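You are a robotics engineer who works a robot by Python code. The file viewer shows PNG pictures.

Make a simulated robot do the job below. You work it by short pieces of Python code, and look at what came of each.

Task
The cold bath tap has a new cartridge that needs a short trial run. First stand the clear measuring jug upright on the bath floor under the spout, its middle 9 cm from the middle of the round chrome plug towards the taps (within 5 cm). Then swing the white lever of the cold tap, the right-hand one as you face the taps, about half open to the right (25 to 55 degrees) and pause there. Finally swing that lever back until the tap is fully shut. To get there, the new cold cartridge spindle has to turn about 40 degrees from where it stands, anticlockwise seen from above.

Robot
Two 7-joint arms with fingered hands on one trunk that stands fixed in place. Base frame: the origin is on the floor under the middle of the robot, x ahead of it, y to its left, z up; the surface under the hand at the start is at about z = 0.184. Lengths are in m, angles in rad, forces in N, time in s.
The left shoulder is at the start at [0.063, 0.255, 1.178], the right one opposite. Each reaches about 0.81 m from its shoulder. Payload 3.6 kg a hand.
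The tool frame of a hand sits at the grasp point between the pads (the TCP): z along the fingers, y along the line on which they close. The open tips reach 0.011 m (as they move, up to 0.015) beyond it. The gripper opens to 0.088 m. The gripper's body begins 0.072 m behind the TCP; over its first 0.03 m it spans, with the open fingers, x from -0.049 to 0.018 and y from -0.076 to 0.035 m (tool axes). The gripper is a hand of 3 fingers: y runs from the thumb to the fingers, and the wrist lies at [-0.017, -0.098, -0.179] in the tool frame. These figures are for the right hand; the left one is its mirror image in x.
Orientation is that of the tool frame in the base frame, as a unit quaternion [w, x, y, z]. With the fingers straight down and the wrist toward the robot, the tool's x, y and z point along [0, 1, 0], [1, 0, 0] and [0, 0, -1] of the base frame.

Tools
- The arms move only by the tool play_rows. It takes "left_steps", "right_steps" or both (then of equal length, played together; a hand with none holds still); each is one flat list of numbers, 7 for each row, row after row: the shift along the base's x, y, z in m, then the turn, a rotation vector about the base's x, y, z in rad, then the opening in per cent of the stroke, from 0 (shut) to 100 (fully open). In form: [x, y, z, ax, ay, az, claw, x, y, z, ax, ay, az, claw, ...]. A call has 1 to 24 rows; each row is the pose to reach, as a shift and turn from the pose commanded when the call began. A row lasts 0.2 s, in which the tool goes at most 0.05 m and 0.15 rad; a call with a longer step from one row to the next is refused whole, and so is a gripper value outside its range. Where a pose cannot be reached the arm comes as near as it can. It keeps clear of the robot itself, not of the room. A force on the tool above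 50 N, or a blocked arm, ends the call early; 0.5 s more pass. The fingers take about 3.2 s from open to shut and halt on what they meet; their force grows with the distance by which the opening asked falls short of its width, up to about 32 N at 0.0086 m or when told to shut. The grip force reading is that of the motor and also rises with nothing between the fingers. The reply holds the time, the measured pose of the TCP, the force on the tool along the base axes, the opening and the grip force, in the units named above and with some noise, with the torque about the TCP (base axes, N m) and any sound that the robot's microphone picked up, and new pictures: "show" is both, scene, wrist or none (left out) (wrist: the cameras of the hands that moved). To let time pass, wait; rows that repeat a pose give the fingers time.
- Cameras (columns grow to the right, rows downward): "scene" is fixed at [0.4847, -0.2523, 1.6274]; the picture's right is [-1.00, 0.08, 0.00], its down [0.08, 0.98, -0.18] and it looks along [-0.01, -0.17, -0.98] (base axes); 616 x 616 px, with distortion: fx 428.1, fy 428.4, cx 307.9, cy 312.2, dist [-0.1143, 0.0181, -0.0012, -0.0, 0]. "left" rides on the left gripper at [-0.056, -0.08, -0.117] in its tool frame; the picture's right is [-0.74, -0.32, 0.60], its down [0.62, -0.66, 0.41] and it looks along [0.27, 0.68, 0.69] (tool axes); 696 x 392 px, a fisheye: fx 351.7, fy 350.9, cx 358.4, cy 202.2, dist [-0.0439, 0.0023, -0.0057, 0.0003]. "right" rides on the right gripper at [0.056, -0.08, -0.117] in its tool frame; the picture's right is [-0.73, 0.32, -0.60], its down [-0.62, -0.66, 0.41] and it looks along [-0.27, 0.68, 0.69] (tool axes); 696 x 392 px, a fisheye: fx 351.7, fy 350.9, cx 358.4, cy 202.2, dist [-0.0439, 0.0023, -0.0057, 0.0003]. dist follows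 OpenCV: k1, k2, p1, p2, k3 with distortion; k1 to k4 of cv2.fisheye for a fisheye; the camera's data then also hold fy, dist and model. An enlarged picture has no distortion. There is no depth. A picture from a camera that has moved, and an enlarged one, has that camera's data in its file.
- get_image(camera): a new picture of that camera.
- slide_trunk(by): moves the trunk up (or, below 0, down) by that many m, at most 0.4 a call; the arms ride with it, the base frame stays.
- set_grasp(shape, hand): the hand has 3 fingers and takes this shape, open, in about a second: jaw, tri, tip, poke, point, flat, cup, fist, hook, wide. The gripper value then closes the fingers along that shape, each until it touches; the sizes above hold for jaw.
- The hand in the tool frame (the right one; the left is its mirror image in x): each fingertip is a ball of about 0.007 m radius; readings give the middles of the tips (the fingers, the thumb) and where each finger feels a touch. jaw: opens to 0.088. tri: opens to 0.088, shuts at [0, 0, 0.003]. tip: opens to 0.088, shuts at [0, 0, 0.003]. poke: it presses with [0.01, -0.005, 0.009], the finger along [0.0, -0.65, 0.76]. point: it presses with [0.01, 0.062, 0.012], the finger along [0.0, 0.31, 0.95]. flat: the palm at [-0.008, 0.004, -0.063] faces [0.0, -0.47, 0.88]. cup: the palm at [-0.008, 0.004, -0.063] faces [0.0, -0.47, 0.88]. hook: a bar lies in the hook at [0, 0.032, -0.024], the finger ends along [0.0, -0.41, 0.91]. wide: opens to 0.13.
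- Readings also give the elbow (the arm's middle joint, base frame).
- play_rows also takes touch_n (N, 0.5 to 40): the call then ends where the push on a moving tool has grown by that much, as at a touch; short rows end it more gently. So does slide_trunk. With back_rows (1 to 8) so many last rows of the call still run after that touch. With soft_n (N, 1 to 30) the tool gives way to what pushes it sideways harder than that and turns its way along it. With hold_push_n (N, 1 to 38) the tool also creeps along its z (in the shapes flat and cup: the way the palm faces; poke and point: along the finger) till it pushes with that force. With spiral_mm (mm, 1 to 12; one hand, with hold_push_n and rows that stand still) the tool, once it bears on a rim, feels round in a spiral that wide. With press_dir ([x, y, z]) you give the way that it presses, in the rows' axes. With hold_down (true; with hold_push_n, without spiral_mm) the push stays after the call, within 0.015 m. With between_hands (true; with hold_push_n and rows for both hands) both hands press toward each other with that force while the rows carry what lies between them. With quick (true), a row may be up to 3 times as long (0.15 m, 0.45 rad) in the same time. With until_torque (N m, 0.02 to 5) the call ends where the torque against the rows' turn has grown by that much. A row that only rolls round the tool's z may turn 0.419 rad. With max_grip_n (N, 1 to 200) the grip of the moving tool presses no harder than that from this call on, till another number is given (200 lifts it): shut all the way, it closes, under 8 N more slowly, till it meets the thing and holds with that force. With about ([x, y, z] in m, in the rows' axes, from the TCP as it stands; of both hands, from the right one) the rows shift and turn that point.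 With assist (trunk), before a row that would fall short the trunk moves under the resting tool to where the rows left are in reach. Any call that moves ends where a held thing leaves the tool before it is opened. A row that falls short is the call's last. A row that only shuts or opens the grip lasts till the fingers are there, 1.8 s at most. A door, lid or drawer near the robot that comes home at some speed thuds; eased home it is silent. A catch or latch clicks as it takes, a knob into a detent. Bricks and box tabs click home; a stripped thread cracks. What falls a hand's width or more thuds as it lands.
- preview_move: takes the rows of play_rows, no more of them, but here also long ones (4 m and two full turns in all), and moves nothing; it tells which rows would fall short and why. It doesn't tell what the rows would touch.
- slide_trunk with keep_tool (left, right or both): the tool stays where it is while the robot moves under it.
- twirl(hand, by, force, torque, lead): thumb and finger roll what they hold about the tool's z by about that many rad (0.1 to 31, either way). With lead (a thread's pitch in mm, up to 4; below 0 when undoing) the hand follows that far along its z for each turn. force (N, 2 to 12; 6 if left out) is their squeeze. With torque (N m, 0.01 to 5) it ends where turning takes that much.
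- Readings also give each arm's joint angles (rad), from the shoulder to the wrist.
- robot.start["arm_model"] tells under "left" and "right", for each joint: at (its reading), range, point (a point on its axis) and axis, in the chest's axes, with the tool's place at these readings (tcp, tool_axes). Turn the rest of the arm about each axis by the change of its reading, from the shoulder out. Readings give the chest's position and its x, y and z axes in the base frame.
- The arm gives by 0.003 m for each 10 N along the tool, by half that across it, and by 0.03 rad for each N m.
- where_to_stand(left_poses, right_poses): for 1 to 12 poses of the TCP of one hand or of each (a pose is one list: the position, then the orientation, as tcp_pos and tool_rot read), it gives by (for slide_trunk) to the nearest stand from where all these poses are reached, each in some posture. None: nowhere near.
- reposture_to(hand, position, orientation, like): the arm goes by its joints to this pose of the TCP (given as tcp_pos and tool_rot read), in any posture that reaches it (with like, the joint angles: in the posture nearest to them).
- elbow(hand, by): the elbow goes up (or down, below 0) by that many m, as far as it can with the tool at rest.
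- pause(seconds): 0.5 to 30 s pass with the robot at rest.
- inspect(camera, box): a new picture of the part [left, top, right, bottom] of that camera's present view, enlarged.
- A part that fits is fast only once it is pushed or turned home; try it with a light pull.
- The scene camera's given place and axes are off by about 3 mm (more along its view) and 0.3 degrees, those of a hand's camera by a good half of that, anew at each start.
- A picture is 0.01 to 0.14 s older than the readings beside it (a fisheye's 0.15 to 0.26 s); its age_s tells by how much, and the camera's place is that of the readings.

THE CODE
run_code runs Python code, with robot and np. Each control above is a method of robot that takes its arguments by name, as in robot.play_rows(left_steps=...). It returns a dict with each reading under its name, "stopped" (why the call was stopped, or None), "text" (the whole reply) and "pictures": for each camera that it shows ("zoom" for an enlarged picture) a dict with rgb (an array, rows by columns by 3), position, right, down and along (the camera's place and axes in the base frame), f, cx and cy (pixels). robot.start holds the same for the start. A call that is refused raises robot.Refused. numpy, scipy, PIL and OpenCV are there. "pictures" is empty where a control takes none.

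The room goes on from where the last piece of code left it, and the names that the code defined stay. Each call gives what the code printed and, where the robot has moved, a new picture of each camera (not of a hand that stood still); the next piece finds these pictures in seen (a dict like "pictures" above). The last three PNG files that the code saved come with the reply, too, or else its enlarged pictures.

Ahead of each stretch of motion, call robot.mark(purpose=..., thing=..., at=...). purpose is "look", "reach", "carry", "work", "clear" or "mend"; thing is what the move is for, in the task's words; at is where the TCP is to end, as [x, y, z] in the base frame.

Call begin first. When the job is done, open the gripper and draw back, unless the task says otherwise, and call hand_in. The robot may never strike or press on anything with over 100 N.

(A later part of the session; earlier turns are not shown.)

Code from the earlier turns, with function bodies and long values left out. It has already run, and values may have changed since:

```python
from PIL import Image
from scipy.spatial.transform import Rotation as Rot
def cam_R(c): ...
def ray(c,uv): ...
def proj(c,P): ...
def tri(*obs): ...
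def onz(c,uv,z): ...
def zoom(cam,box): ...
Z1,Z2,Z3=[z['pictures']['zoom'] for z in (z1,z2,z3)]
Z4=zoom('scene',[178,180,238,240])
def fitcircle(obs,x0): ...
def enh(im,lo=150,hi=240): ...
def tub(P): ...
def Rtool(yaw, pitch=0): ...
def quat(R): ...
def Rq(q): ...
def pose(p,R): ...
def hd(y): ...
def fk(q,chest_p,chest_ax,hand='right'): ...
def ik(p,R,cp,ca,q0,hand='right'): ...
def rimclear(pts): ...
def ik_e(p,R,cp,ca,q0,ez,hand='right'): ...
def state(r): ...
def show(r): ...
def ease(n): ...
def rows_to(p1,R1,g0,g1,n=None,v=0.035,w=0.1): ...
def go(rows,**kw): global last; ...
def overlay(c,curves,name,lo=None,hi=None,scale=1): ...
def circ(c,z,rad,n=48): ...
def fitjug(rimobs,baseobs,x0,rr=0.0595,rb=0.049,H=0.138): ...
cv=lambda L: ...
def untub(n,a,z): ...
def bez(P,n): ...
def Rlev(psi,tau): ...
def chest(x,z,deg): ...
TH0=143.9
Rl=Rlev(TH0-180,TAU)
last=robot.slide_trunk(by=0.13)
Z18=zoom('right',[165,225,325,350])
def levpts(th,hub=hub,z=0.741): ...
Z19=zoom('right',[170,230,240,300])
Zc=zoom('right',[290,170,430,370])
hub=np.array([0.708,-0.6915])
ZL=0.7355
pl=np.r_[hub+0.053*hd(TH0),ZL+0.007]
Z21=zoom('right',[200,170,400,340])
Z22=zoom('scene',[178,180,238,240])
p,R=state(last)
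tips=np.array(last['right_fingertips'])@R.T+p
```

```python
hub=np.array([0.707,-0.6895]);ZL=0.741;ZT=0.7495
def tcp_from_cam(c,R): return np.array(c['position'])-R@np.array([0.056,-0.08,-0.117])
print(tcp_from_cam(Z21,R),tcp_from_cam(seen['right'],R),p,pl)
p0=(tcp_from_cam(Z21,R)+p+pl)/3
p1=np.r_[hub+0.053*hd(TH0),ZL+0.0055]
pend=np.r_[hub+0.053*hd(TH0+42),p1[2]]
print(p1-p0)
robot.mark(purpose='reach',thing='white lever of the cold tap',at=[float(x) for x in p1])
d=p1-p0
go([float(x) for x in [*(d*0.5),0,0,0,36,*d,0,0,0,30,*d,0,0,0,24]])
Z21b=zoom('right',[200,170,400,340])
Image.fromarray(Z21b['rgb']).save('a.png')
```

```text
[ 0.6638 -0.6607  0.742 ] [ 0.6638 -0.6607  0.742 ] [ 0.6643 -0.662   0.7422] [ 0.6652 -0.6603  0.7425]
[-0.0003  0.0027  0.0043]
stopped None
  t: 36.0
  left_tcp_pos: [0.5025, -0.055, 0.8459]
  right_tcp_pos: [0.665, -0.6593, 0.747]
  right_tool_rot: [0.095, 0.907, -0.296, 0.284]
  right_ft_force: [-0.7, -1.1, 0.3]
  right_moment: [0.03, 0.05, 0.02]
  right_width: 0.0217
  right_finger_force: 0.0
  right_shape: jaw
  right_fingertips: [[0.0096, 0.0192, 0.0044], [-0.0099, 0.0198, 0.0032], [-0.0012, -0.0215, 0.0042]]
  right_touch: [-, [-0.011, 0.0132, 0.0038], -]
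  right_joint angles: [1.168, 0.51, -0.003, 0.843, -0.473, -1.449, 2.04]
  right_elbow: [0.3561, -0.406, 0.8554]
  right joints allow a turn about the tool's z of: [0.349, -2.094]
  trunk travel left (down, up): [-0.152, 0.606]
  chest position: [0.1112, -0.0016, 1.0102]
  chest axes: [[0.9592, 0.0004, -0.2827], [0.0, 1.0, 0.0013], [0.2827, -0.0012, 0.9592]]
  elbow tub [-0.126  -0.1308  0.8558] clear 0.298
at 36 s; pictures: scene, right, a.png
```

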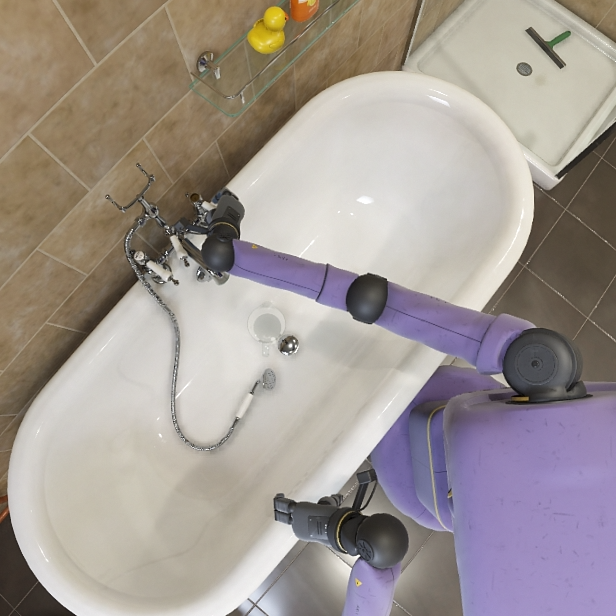

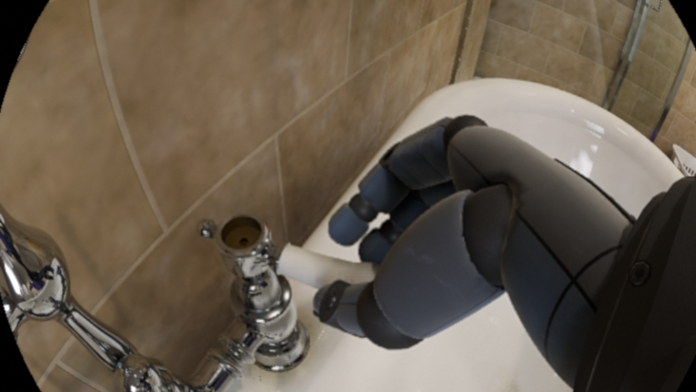

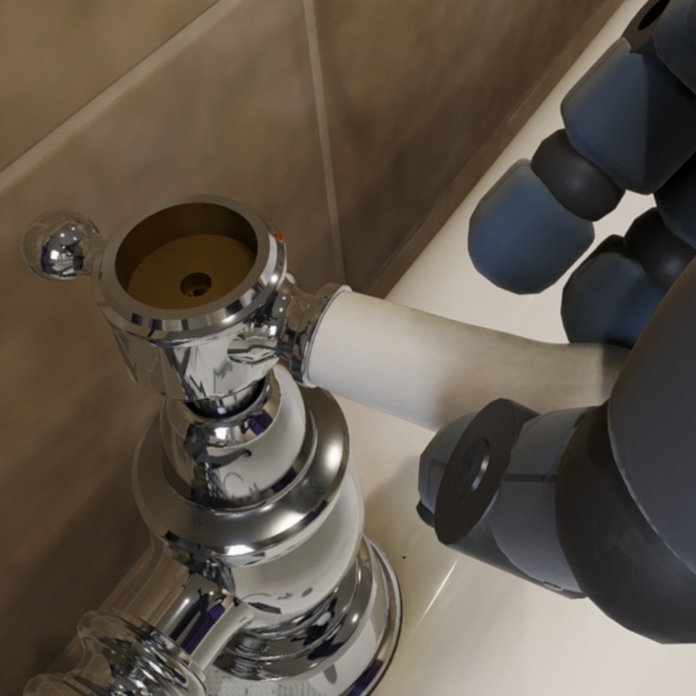

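```python
def arc_rows(pstart,degs,grips):
    rows=[]
    for dg,g in zip(degs,grips):
        Rz=Rot.from_euler('z',dg,degrees=True).as_matrix();c=np.r_[hub,0]
        rows+=[float(x) for x in [*(Rz@(pstart-c)+c-pstart),0,0,np.radians(dg),g]]
    return rows
pend=np.r_[hub+0.053*hd(TH0+45),p1[2]]
robot.mark(purpose='work',thing='white lever of the cold tap',at=[float(x) for x in pend])
go(arc_rows(p1,45*ease(10),[24,21]+[18]*8),touch_n=20)
Z23=zoom('scene',[178,180,238,240]);Image.fromarray(Z23['rgb']).save('b.png')
Z24=zoom('right',[200,170,400,340]);Image.fromarray(Z24['rgb']).save('a.png')
```

```text
stopped None
  t: 38.5
  left_tcp_pos: [0.5024, -0.055, 0.8459]
  right_tcp_pos: [0.6545, -0.696, 0.7501]
  right_tool_rot: [-0.024, 0.95, 0.072, 0.304]
  right_ft_force: [-0.5, 2.5, 3.7]
  right_moment: [0.06, 0.0, -0.01]
  right_width: 0.014
  right_finger_force: 0.0
  right_shape: jaw
  right_fingertips: [[0.0108, 0.0146, 0.004], [-0.0098, 0.0151, 0.0042], [0.0002, -0.015, 0.0029]]
  right_touch: [-, -, [-0.0048, -0.0129, 0.0055]]
  right_joint angles: [0.866, 0.775, 0.148, 1.065, 0.274, -1.011, 1.213]
  right_elbow: [0.2711, -0.4765, 0.838]
  right joints allow a turn about the tool's z of: [0.873, -0.698]
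  trunk travel left (down, up): [-0.152, 0.606]
  chest position: [0.1117, -0.0002, 1.0108]
  chest axes: [[0.9593, 0.0003, -0.2823], [0.0, 1.0, 0.0009], [0.2823, -0.0009, 0.9593]]
  elbow tub [-0.1379 -0.2378  0.839 ] clear 0.278
at 39 s; pictures: scene, right, b.png, a.png
```

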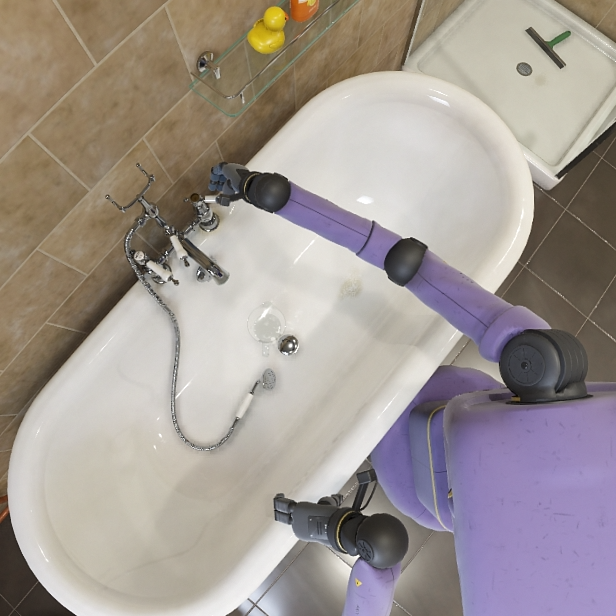

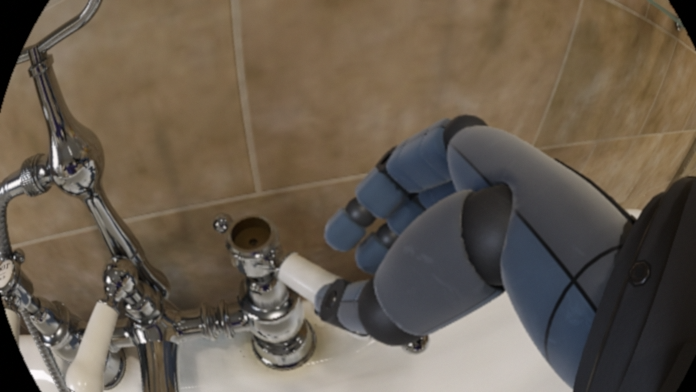

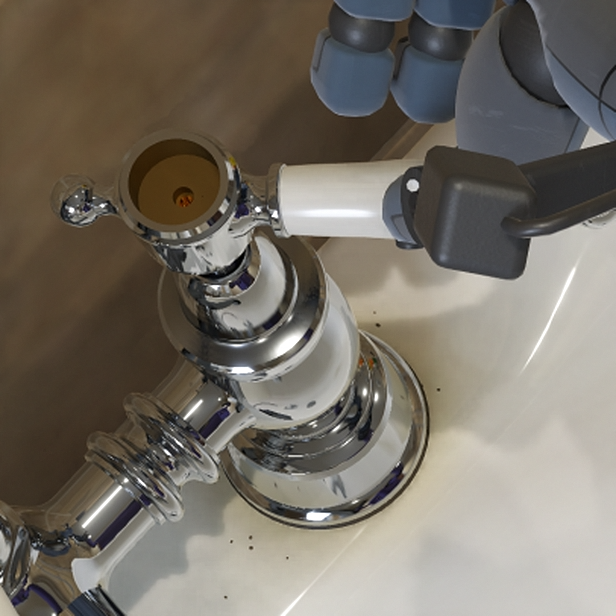

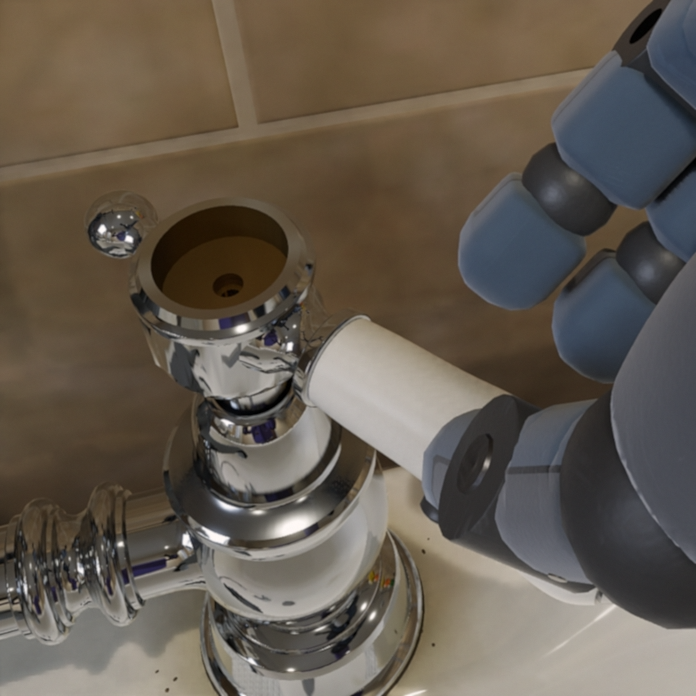

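```python
def lev_angle(c,b,e,z=0.741):
    d=onz(c,e,z)-onz(c,b,z);return np.degrees(np.arctan2(d[1],d[0]))%360
print('scene',lev_angle(Z23,(75,200),(375,200))-TH0,'hand',lev_angle(Z24,(121,224),(440,422))-TH0)
print('hub',tri((Z21,(190,240)),(Z19,(363,304)),(Z21b,(187,256)),(Z24,(219,258))))
print('hub',tri((Z21b,(187,256)),(Z24,(219,258))))
print('back',tri((Z21,(62,230)),(Z19,(138,273)),(Z21b,(62,245))))
Z25=zoom('right',[380,310,450,375])
Image.fromarray(Z25['rgb']).save('c.png')
p,R=state(last)
tips=np.array(last['right_fingertips'])@R.T+tcp_from_cam(Z24,R);print(tips)
for c,hh,b,e in [(Z24,(219,258),(121,224),(440,422)),(Z21b,(187,256),(62,245),(430,370)),(Z21,(190,240),(62,230),(450,358)),(Z18,(235,221),(131,207),(480,331))]:
    h=onz(c,hh,0.7495)
    for dz in (0.008,0.010,0.012):
        B=onz(c,b,0.7495-dz);E=onz(c,e,0.7495-dz);u=(E-B)/np.linalg.norm(E-B);w=h-B
        print(h,dz,round(u[0]*w[1]-u[1]*w[0],4),round(np.linalg.norm(w[:2]),4))
```

```text
scene 31.315996048004024 hand 31.175394329045474
hub (array([ 0.7085, -0.6962,  0.7419]), [0.0007780562297123786, 0.0011848494745651421, 0.00025045338349619984, 0.0004037365793468083])
hub (array([ 0.7084, -0.6965,  0.7416]), [0.00021789135384183176, 0.00021789135384196092])
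back (array([ 0.7263, -0.7031,  0.7418]), [0.0006066202391865727, 0.000577795723688388, 0.00025465332704799484])
[[ 0.6662 -0.7106  0.7532]
 [ 0.6498 -0.7136  0.741 ]
 [ 0.6525 -0.6828  0.748 ]]
[ 0.7034 -0.6924  0.7495] 0.008 -0.0 0.0234
[ 0.7034 -0.6924  0.7495] 0.01 -0.001 0.0251
[ 0.7034 -0.6924  0.7495] 0.012 -0.0019 0.0268
[ 0.7075 -0.6895  0.7495] 0.008 0.0002 0.0235
[ 0.7075 -0.6895  0.7495] 0.01 -0.0009 0.025
[ 0.7075 -0.6895  0.7495] 0.012 -0.0021 0.0265
[ 0.7069 -0.6894  0.7495] 0.008 0.0001 0.0233
[ 0.7069 -0.6894  0.7495] 0.01 -0.0011 0.0248
[ 0.7069 -0.6894  0.7495] 0.012 -0.0023 0.0264
[ 0.7077 -0.6904  0.7495] 0.008 0.0002 0.0234
[ 0.7077 -0.6904  0.7495] 0.01 -0.0006 0.0249
[ 0.7077 -0.6904  0.7495] 0.012 -0.0015 0.0264
at 39 s; pictures: c.png
```

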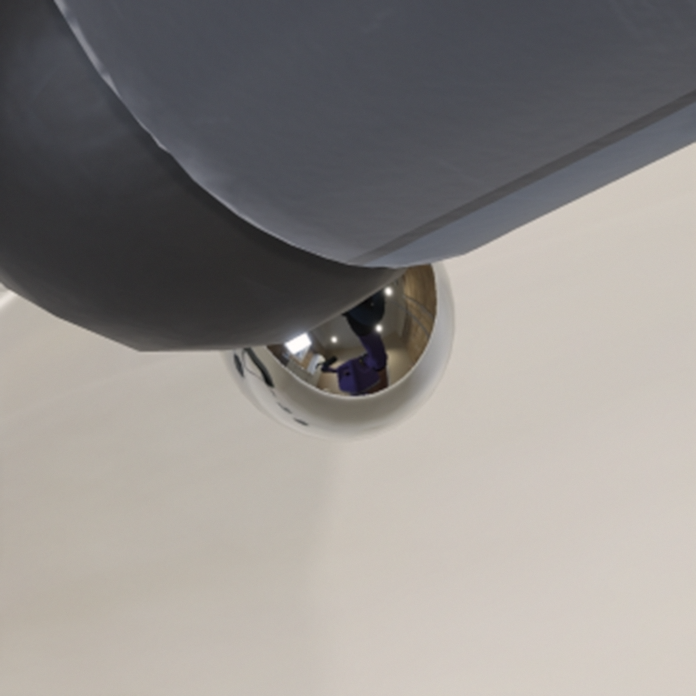

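```python
cmd=pend.copy()
hub=np.array([0.708,-0.695]);ZL=0.7345
def P_at(th,dz,r_=0.053): return np.r_[hub+r_*hd(th),ZL+dz]
p_open=P_at(188,0.003)
robot.mark(purpose='mend',thing='white lever of the cold tap',at=[float(x) for x in P_at(180,0.003)])
rows=[]
for P,g in [(P_at(181,0.012),25),(P_at(179,0.011),32),(P_at(179,0.007),36),(P_at(180,0.003),36)]:
    rows+=[float(x) for x in [*(P-cmd),0,0,0,g]]
go(rows,touch_n=12)
if last['stopped'] is None:
    cmd=P_at(180,0.003)
    robot.mark(purpose='work',thing='white lever of the cold tap',at=[float(x) for x in p_open])
    rows=[]
    for th,g in [(181,31),(182,26),(184,22),(186.5,22),(188,22)]:
        rows+=[float(x) for x in [*(P_at(th,0.003)-cmd),0,0,0,g]]
    go(rows,touch_n=20)
Z23=zoom('scene',[178,180,238,240]);Image.fromarray(Z23['rgb']).save('b.png')
Z24=zoom('right',[200,170,400,340]);Image.fromarray(Z24['rgb']).save('a.png')
```

```text
stopped None
  t: 39.9
  left_tcp_pos: [0.5025, -0.0552, 0.846]
  right_tcp_pos: [0.6543, -0.6964, 0.7376]
  right_tool_rot: [-0.025, 0.951, 0.071, 0.299]
  right_ft_force: [0.3, 0.2, -0.1]
  right_moment: [-0.01, -0.05, 0.01]
  right_width: 0.0313
  right_finger_force: 0.2
  right_shape: jaw
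  right_fingertips: [[0.0097, 0.0227, 0.0045], [-0.0104, 0.0235, 0.004], [-0.0007, -0.0242, 0.0016]]
  right_joint angles: [0.859, 0.764, 0.145, 1.049, 0.264, -0.995, 1.216]
  right_elbow: [0.2718, -0.4754, 0.8358]
  right joints allow a turn about the tool's z of: [0.873, -0.698]
  trunk travel left (down, up): [-0.152, 0.606]
  chest position: [0.1123, -0.0011, 1.0082]
  chest axes: [[0.9592, 0.0004, -0.2827], [0.0, 1.0, 0.0016], [0.2827, -0.0016, 0.9592]]
  elbow tub [-0.1386 -0.2361  0.8329] clear 0.272
stopped None
  t: 41.6
  left_tcp_pos: [0.5024, -0.0553, 0.8459]
  right_tcp_pos: [0.6558, -0.7018, 0.7373]
  right_tool_rot: [-0.025, 0.951, 0.072, 0.299]
  right_ft_force: [-1.2, 1.5, 1.6]
  right_moment: [-0.02, 0.0, 0.01]
  right_width: 0.02
  right_finger_force: 0.0
  right_shape: jaw
  right_fingertips: [[0.0095, 0.0169, 0.0034], [-0.01, 0.0158, 0.0029], [0.0005, -0.0179, 0.0021]]
  right_touch: [-, -, [-0.0014, -0.0109, 0.0032]]
  right_joint angles: [0.885, 0.771, 0.14, 1.005, 0.276, -0.974, 1.192]
  right_elbow: [0.2745, -0.4732, 0.8391]
  right joints allow a turn about the tool's z of: [0.698, -0.698]
  trunk travel left (down, up): [-0.152, 0.606]
  chest position: [0.1121, -0.0007, 1.0083]
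  chest axes: [[0.9593, 0.0003, -0.2824], [0.0001, 1.0, 0.0013], [0.2824, -0.0012, 0.9593]]
  elbow tub [-0.1354 -0.2345  0.8382] clear 0.279
at 42 s; pictures: scene, right, b.png, a.png
```

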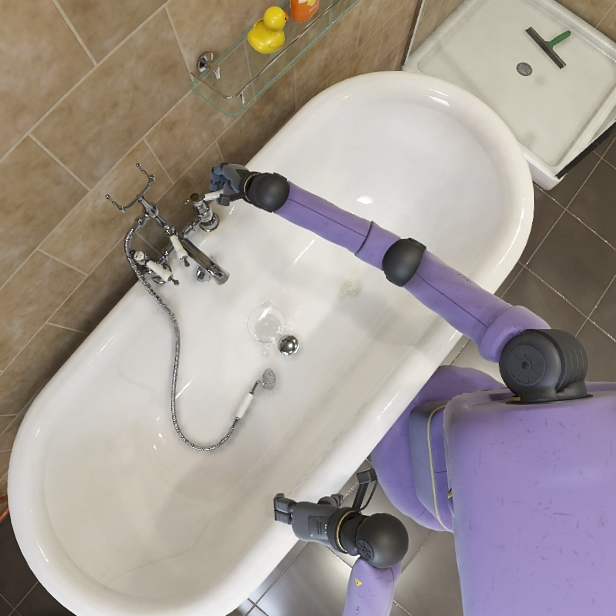

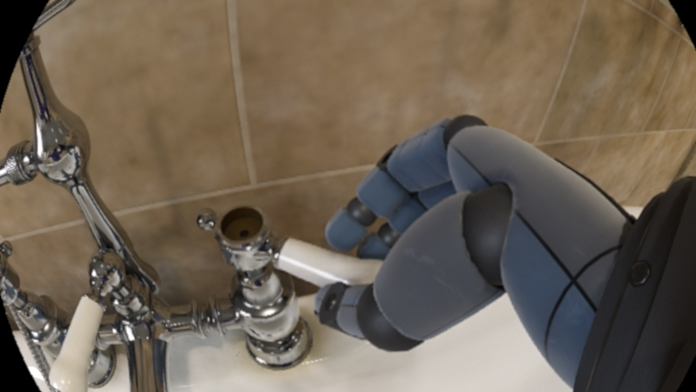

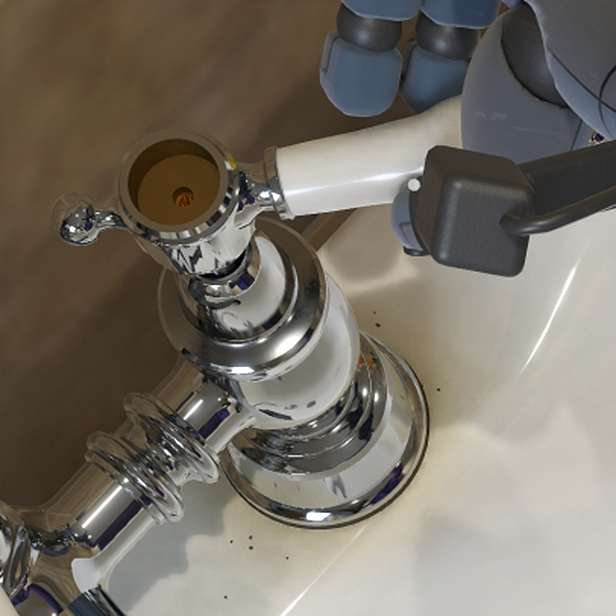

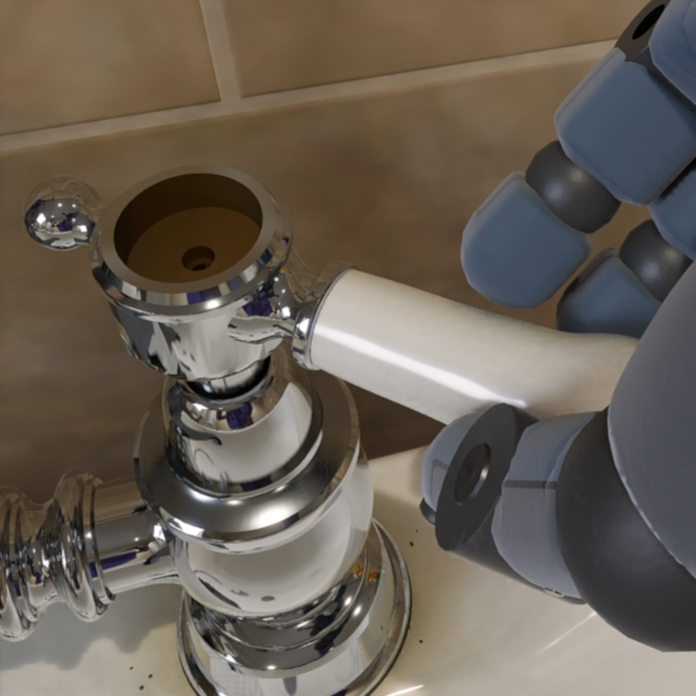

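```python
print('scene',lev_angle(Z23,(75,218),(375,162))-TH0,'hand',lev_angle(Z24,(62,214),(430,354))-TH0)
robot.mark(purpose='work',thing='white lever of the cold tap',at=[float(x) for x in p_open])
last=robot.pause(seconds=3);show(last)
Zo=zoom('scene',[170,170,310,360]);Image.fromarray(Zo['rgb']).save('c.png')
cmd=p_open.copy()
p_shut=P_at(146,0.005)
robot.mark(purpose='work',thing='white lever of the cold tap',at=[float(x) for x in P_at(143,0.005)])
rows=[]
for s in ease(9):
    rows+=[float(x) for x in [*(P_at(188-42*s,0.003+0.002*min(1,s*8))-cmd),0,0,np.radians(-42*s),22]]
go(rows,touch_n=14)
Z23=zoom('scene',[178,180,238,240]);Image.fromarray(Z23['rgb']).save('b.png')
Z24=zoom('right',[200,170,400,340]);Image.fromarray(Z24['rgb']).save('a.png')
```

```text
scene 42.68077414882964 hand 41.9306996774159
stopped None
  t: 44.6
  left_tcp_pos: [0.5025, -0.0552, 0.8459]
  right_tcp_pos: [0.656, -0.7021, 0.7369]
  right_tool_rot: [-0.024, 0.951, 0.071, 0.299]
  right_ft_force: [1.4, 2.4, 0.4]
  right_mean force: [0.32, 1.59, 0.64]
  right_moment: [-0.01, 0.01, 0.01]
  right_width: 0.0192
  right_finger_force: 0.1
  right_shape: jaw
  right_fingertips: [[0.0097, 0.0167, 0.0037], [-0.0108, 0.0165, 0.0035], [-0.0002, -0.0176, 0.0027]]
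  right_touch: [-, -, [-0.0017, -0.0117, 0.003]]
  right_joint angles: [0.885, 0.771, 0.14, 1.004, 0.272, -0.974, 1.194]
  right_elbow: [0.2745, -0.4732, 0.8391]
  trunk travel left (down, up): [-0.152, 0.606]
  chest position: [0.1123, -0.0007, 1.0082]
  chest axes: [[0.9592, 0.0004, -0.2827], [0.0, 1.0, 0.0013], [0.2827, -0.0013, 0.9592]]
  elbow tub [-0.1353 -0.2343  0.8381] clear 0.279
stopped stopped in row 1 (right hand): the held thing left the tool; the commanded pose is now the measured one
  t: 45.1
  left_tcp_pos: [0.5025, -0.0553, 0.8458]
  right_tcp_pos: [0.6539, -0.7016, 0.7386]
  right_tool_rot: [-0.02, 0.952, 0.054, 0.299]
  right_ft_force: [0.9, 0.1, -1.2]
  right_moment: [-0.03, -0.04, 0.01]
  right_width: 0.019
  right_finger_force: 0.0
  right_shape: jaw
  right_fingertips: [[0.0097, 0.0167, 0.0037], [-0.0108, 0.0165, 0.0035], [-0.0001, -0.0175, 0.002]]
  right_touch: [-, -, [-0.0032, -0.0102, 0.0031]]
  right_joint angles: [0.881, 0.761, 0.141, 1.026, 0.229, -1.0, 1.246]
  right_elbow: [0.2782, -0.473, 0.838]
  right joints allow a turn about the tool's z of: [0.698, -0.698]
  trunk travel left (down, up): [-0.152, 0.605]
  chest position: [0.1124, -0.0009, 1.0082]
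  chest axes: [[0.9592, 0.0004, -0.2828], [0.0, 1.0, 0.0015], [0.2828, -0.0014, 0.9592]]
  stopped in row 1 (right hand): the held thing left the tool; the commanded pose is now the measured one
  elbow tub [-0.1363 -0.2325  0.8356] clear 0.276
at 45 s; pictures: scene, c.png, b.png, a.png
```

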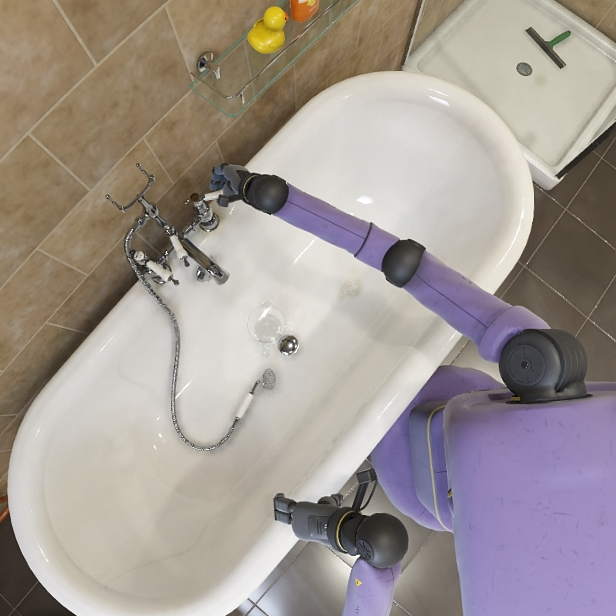

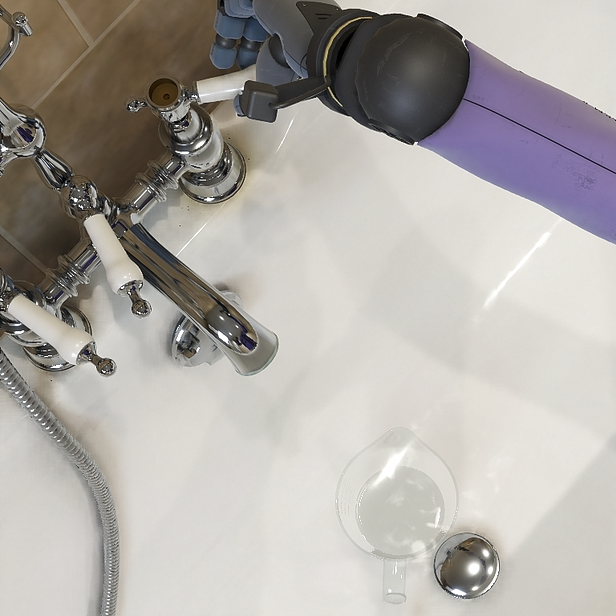

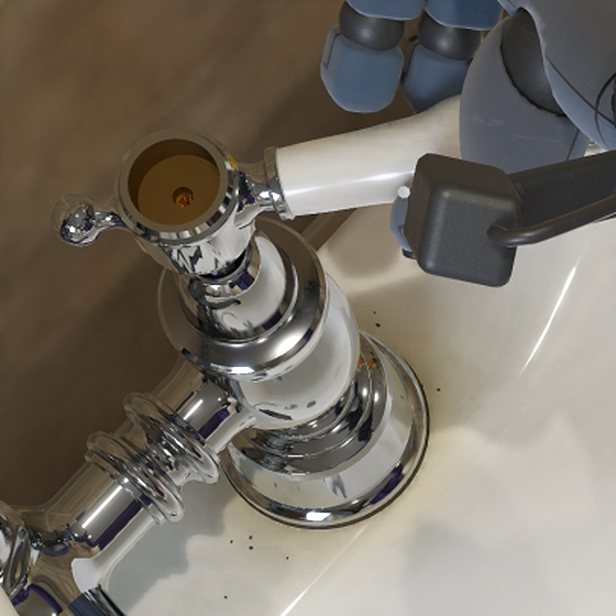

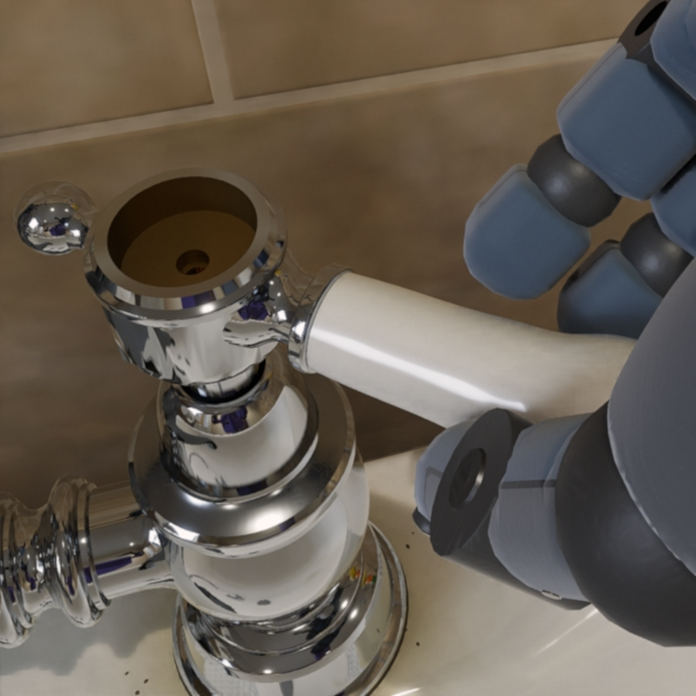

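```python
p,R=state(last);cmd=(tcp_from_cam(Z24,R)*2+p)/3
yaw_now=np.degrees(np.arctan2(R[1,1],R[0,1]))+90+180
th_now=np.degrees(np.arctan2(*(cmd[:2]-hub)[::-1]))%360
print(cmd,yaw_now,th_now)
robot.mark(purpose='work',thing='white lever of the cold tap',at=[float(x) for x in P_at(143,0.005)])
rows=[]
for s in ease(9):
    rows+=[float(x) for x in [*(P_at(th_now+(145-th_now)*s,0.0045)-cmd),0,0,np.radians((146-yaw_now)*s),22]]
go(rows,touch_n=14)
Z23=zoom('scene',[178,180,238,240]);Image.fromarray(Z23['rgb']).save('b.png')
Z24=zoom('right',[200,170,400,340]);Image.fromarray(Z24['rgb']).save('a.png')
```

```text
[ 0.6546 -0.7008  0.7384] 186.59730376633308 186.2139724437488
stopped None
  t: 47.4
  left_tcp_pos: [0.5025, -0.0552, 0.8459]
  right_tcp_pos: [0.6641, -0.6664, 0.7398]
  right_tool_rot: [0.085, 0.912, -0.279, 0.287]
  right_ft_force: [-2.8, -1.9, -1.4]
  right_moment: [0.0, -0.01, 0.04]
  right_width: 0.0185
  right_finger_force: 0.2
  right_shape: jaw
  right_fingertips: [[0.0097, 0.0167, 0.0037], [-0.0108, 0.0165, 0.0035], [-0.0002, -0.0179, 0.0028]]
  right_touch: [-, [-0.0102, 0.0126, 0.002], -]
  right_joint angles: [1.147, 0.52, 0.017, 0.845, -0.452, -1.401, 2.007]
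  right_elbow: [0.348, -0.4128, 0.8517]
  right joints allow a turn about the tool's z of: [0.349, -1.92]
  trunk travel left (down, up): [-0.152, 0.605]
  chest position: [0.1125, -0.001, 1.0082]
  chest axes: [[0.9592, 0.0004, -0.2829], [0.0001, 1.0, 0.0016], [0.2829, -0.0016, 0.9592]]
  elbow tub [-0.1265 -0.135   0.8501] clear 0.293
at 47 s; pictures: scene, right, b.png, a.png
```

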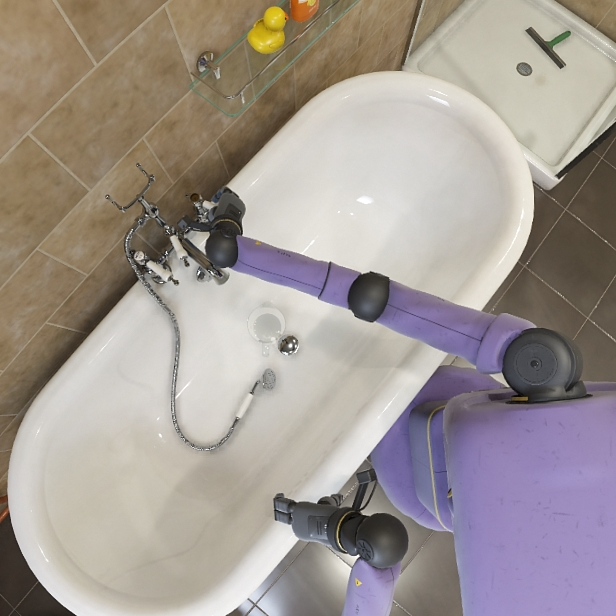

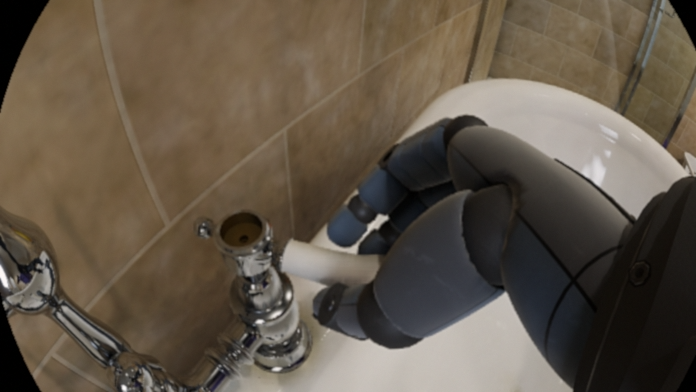

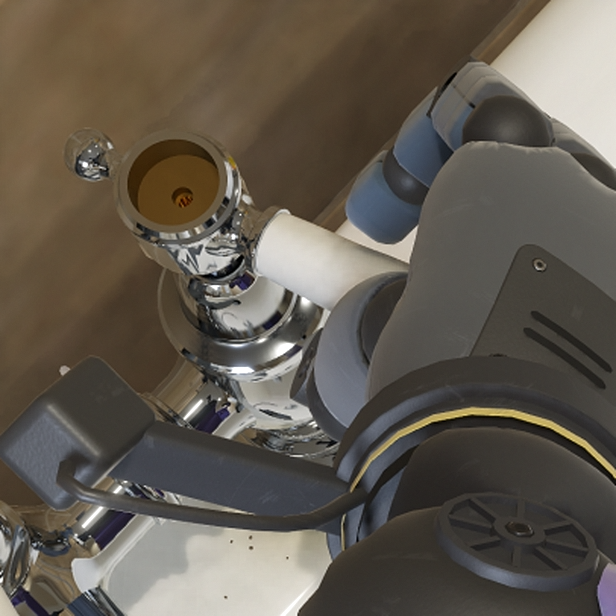

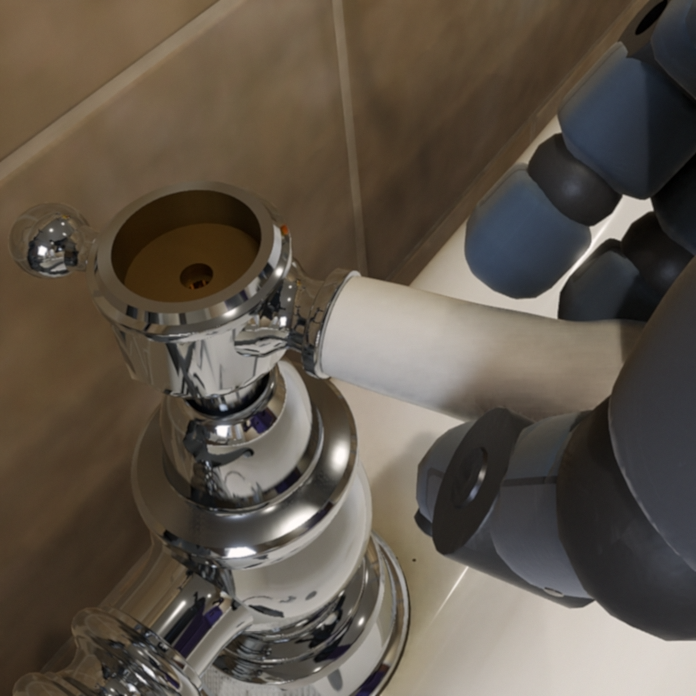

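```python
print('hand',lev_angle(Z24,(50,241),(430,351))-TH0)
cmd=P_at(145,0.0045)
robot.mark(purpose='work',thing='white lever of the cold tap',at=[float(x) for x in P_at(137,0.0045)])
rows=[]
for dg in [1.5,3,4.2,5.2,6,6.8,7.6,8.4,9.2,10,10.8,11.6]:
    rows+=[float(x) for x in [*(P_at(145-dg,0.0045)-cmd),0,0,np.radians(-dg*0.5),22]]
go(rows,touch_n=6)
Z23=zoom('scene',[178,180,238,240]);Image.fromarray(Z23['rgb']).save('b.png')
Z24=zoom('right',[200,170,400,340]);Image.fromarray(Z24['rgb']).save('a.png')
```

```text
hand 4.763542967986325
stopped None
  t: 50.1
  left_tcp_pos: [0.5024, -0.0554, 0.8459]
  right_tcp_pos: [0.6685, -0.6604, 0.7386]
  right_tool_rot: [0.104, 0.896, -0.327, 0.281]
  right_ft_force: [-5.4, -6.0, -1.3]
  right_moment: [-0.03, 0.03, 0.06]
  right_width: 0.0191
  right_finger_force: 0.1
  right_shape: jaw
  right_fingertips: [[0.0099, 0.0185, 0.0041], [-0.0091, 0.0192, 0.0032], [-0.0002, -0.0179, 0.0028]]
  right_touch: [-, [-0.0101, 0.0155, 0.002], -]
  right_joint angles: [1.251, 0.482, -0.019, 0.681, -0.534, -1.422, 2.129]
  right_elbow: [0.37, -0.3983, 0.872]
  right joints allow a turn about the tool's z of: [0.175, -2.094]
  trunk travel left (down, up): [-0.152, 0.605]
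  chest position: [0.1122, -0.0015, 1.0083]
  chest axes: [[0.9593, 0.0004, -0.2826], [0.0002, 1.0, 0.002], [0.2826, -0.002, 0.9592]]
  elbow tub [-0.1202 -0.1136  0.8707] clear 0.313
at 50 s; pictures: scene, right, b.png, a.png
```

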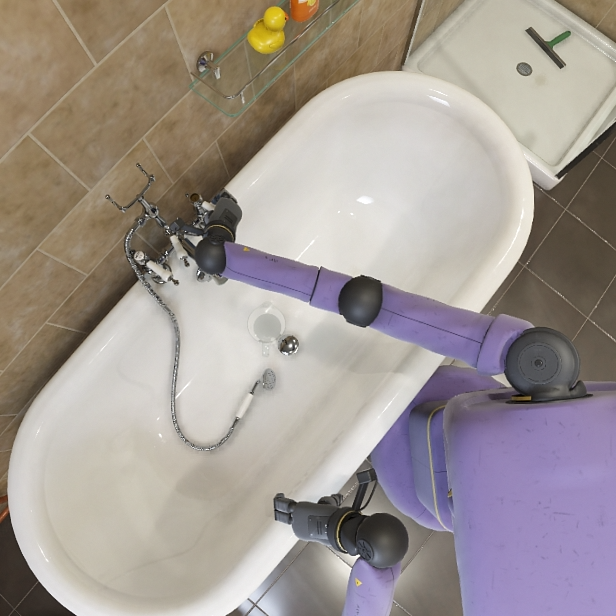

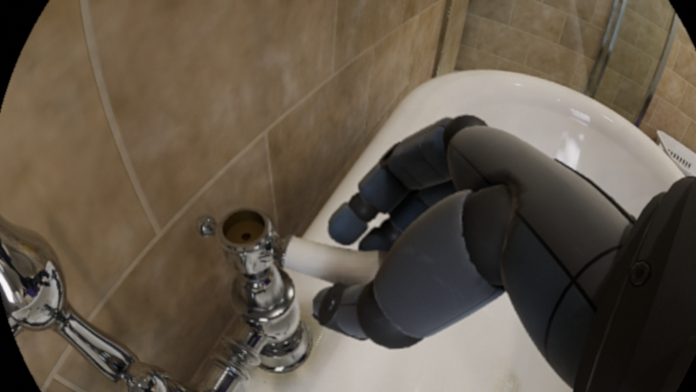

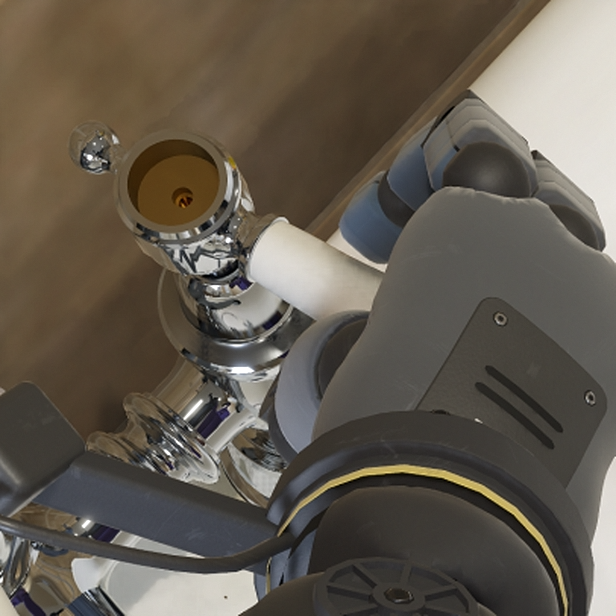

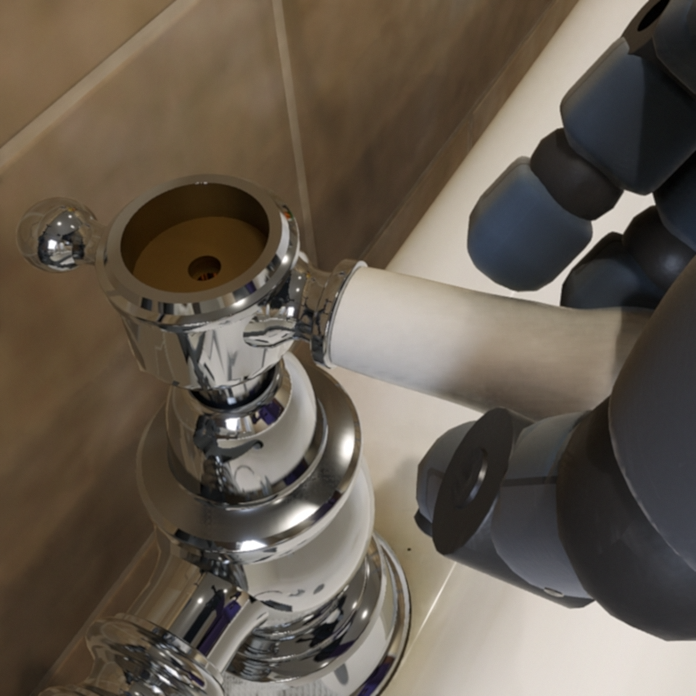

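```python
print('hand',lev_angle(Z24,(58,235),(430,333))-TH0)
cmd=P_at(133.4,0.0045)
p_away=untub(0.08,-0.15,0.87)
robot.mark(purpose='clear',thing='white lever of the cold tap',at=[float(x) for x in p_away])
rows=[]
for th,g in [(134.5,28),(136,34),(138,40),(140,46)]:
    rows+=[float(x) for x in [*(P_at(th,0.0045)-cmd),0,0,0,g]]
go(rows)
if last['stopped'] is None and last['right_width']>0.034 and 'right_touch' not in last:
    p,R=state(last)
    pts_=bez([p,p-0.08*R[:,2],p-0.14*R[:,2],p_away],9)
    rows=[]
    for P,s in zip(pts_,ease(9)):
        rows+=[float(x) for x in [*(P-p),0,0,0,46+54*s]]
    go(rows)
    Z26=zoom('scene',[178,180,238,240])
    Image.fromarray(np.hstack([Z4['rgb'],Z26['rgb']])).save('a.png')
    Z27=zoom('scene',[110,160,250,300])
    Image.fromarray(np.hstack([Z1['rgb'],Z27['rgb']])).save('b.png')
    Z28=zoom('scene',[225,275,315,365])
    Image.fromarray(enh(Z28['rgb'],150,245)).save('c.png')
```

```text
hand 0.021735513822022767
stopped None
  t: 52.9
  left_tcp_pos: [0.5026, -0.0552, 0.8458]
  right_tcp_pos: [0.6692, -0.661, 0.7381]
  right_tool_rot: [0.1, 0.896, -0.328, 0.282]
  right_ft_force: [-0.5, -0.4, -0.4]
  right_moment: [0.03, 0.01, -0.02]
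  right_width: 0.0392
  right_finger_force: 0.1
  right_shape: jaw
  right_fingertips: [[0.0108, 0.0269, 0.003], [-0.0103, 0.0267, 0.0027], [0.0005, -0.0285, 0.0033]]
  right_joint angles: [1.253, 0.485, -0.012, 0.679, -0.525, -1.417, 2.124]
  right_elbow: [0.374, -0.4007, 0.8736]
  right joints allow a turn about the tool's z of: [0.175, -2.094]
  trunk travel left (down, up): [-0.152, 0.605]
  chest position: [0.1127, -0.0006, 1.0082]
  chest axes: [[0.9591, 0.0005, -0.283], [-0.0002, 1.0, 0.0013], [0.283, -0.0012, 0.9591]]
  elbow tub [-0.1198 -0.1134  0.8716] clear 0.314
stopped None
  t: 55.8
  left_tcp_pos: [0.5025, -0.0552, 0.8459]
  right_tcp_pos: [0.4889, -0.5658, 0.8696]
  right_tool_rot: [0.099, 0.897, -0.326, 0.282]
  right_ft_force: [0.3, 0.1, 0.5]
  right_moment: [0.0, -0.02, 0.01]
  right_width: 0.0862
  right_finger_force: 0.1
  right_shape: jaw
  right_fingertips: [[0.0103, 0.0505, 0.0042], [-0.0098, 0.0507, 0.0039], [0.0, -0.0521, 0.001]]
  right_joint angles: [0.873, 0.243, 0.386, 2.026, -0.894, -2.014, 1.347]
  right_elbow: [0.3176, -0.3389, 0.7722]
  right joints allow a turn about the tool's z of: [2.618, -5.934]
  trunk travel left (down, up): [-0.152, 0.605]
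  chest position: [0.1122, -0.0014, 1.0089]
  chest axes: [[0.9591, 0.0003, -0.2831], [0.0, 1.0, 0.001], [0.2831, -0.001, 0.9591]]
  elbow tub [-0.2005 -0.1107  0.7701] clear 0.188
at 56 s; pictures: scene, right, a.png, b.png, c.png
```

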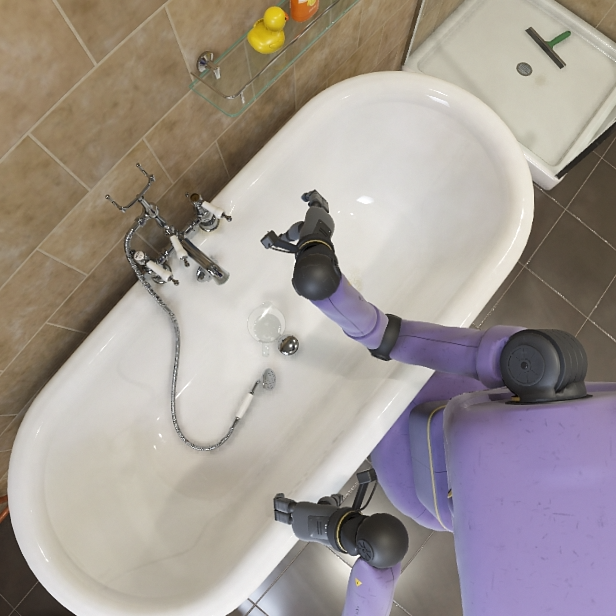

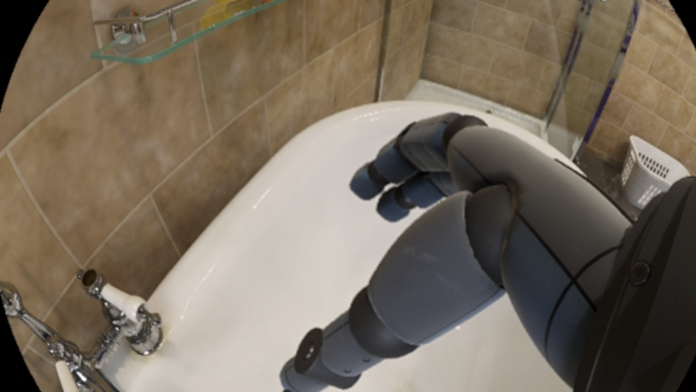

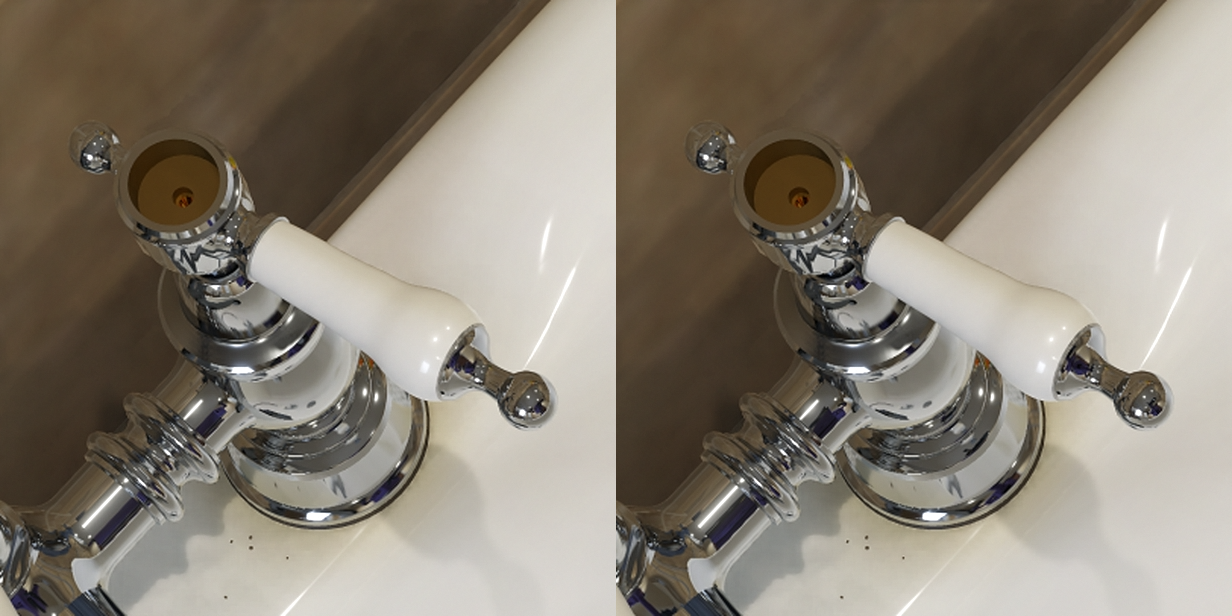

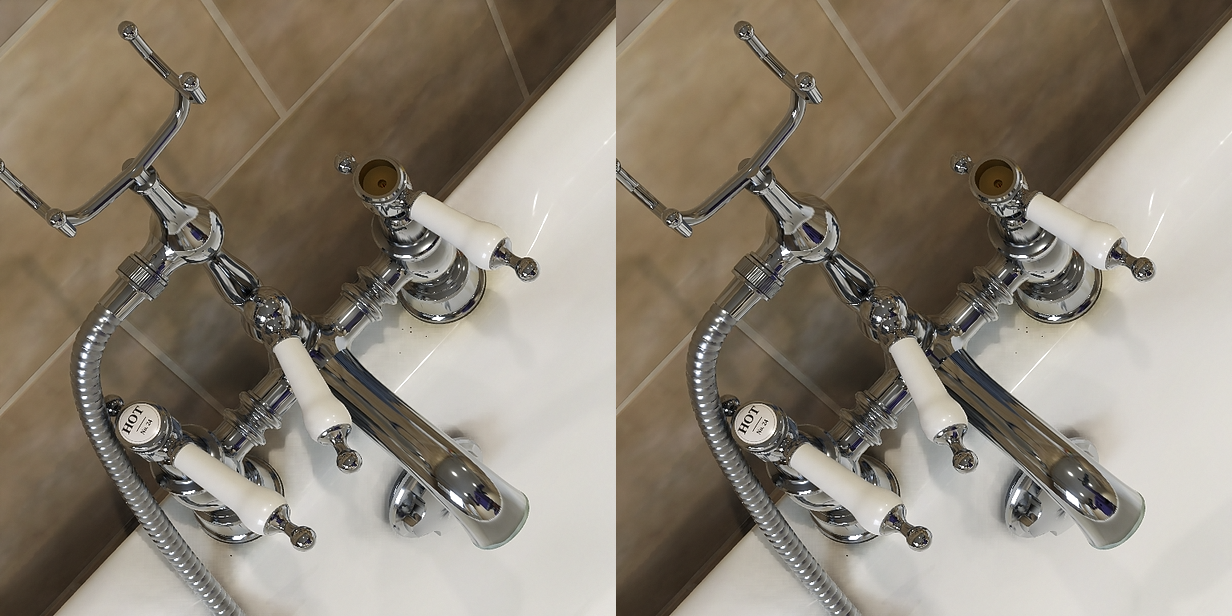

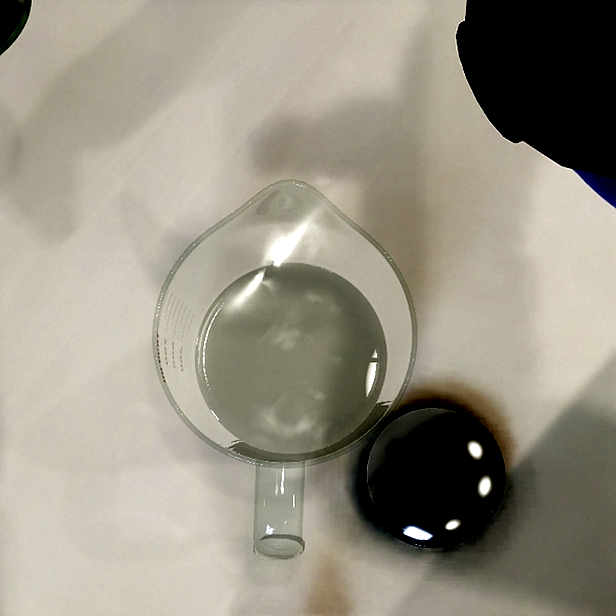

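Request:
hand_in()

```text
Handed in.
```

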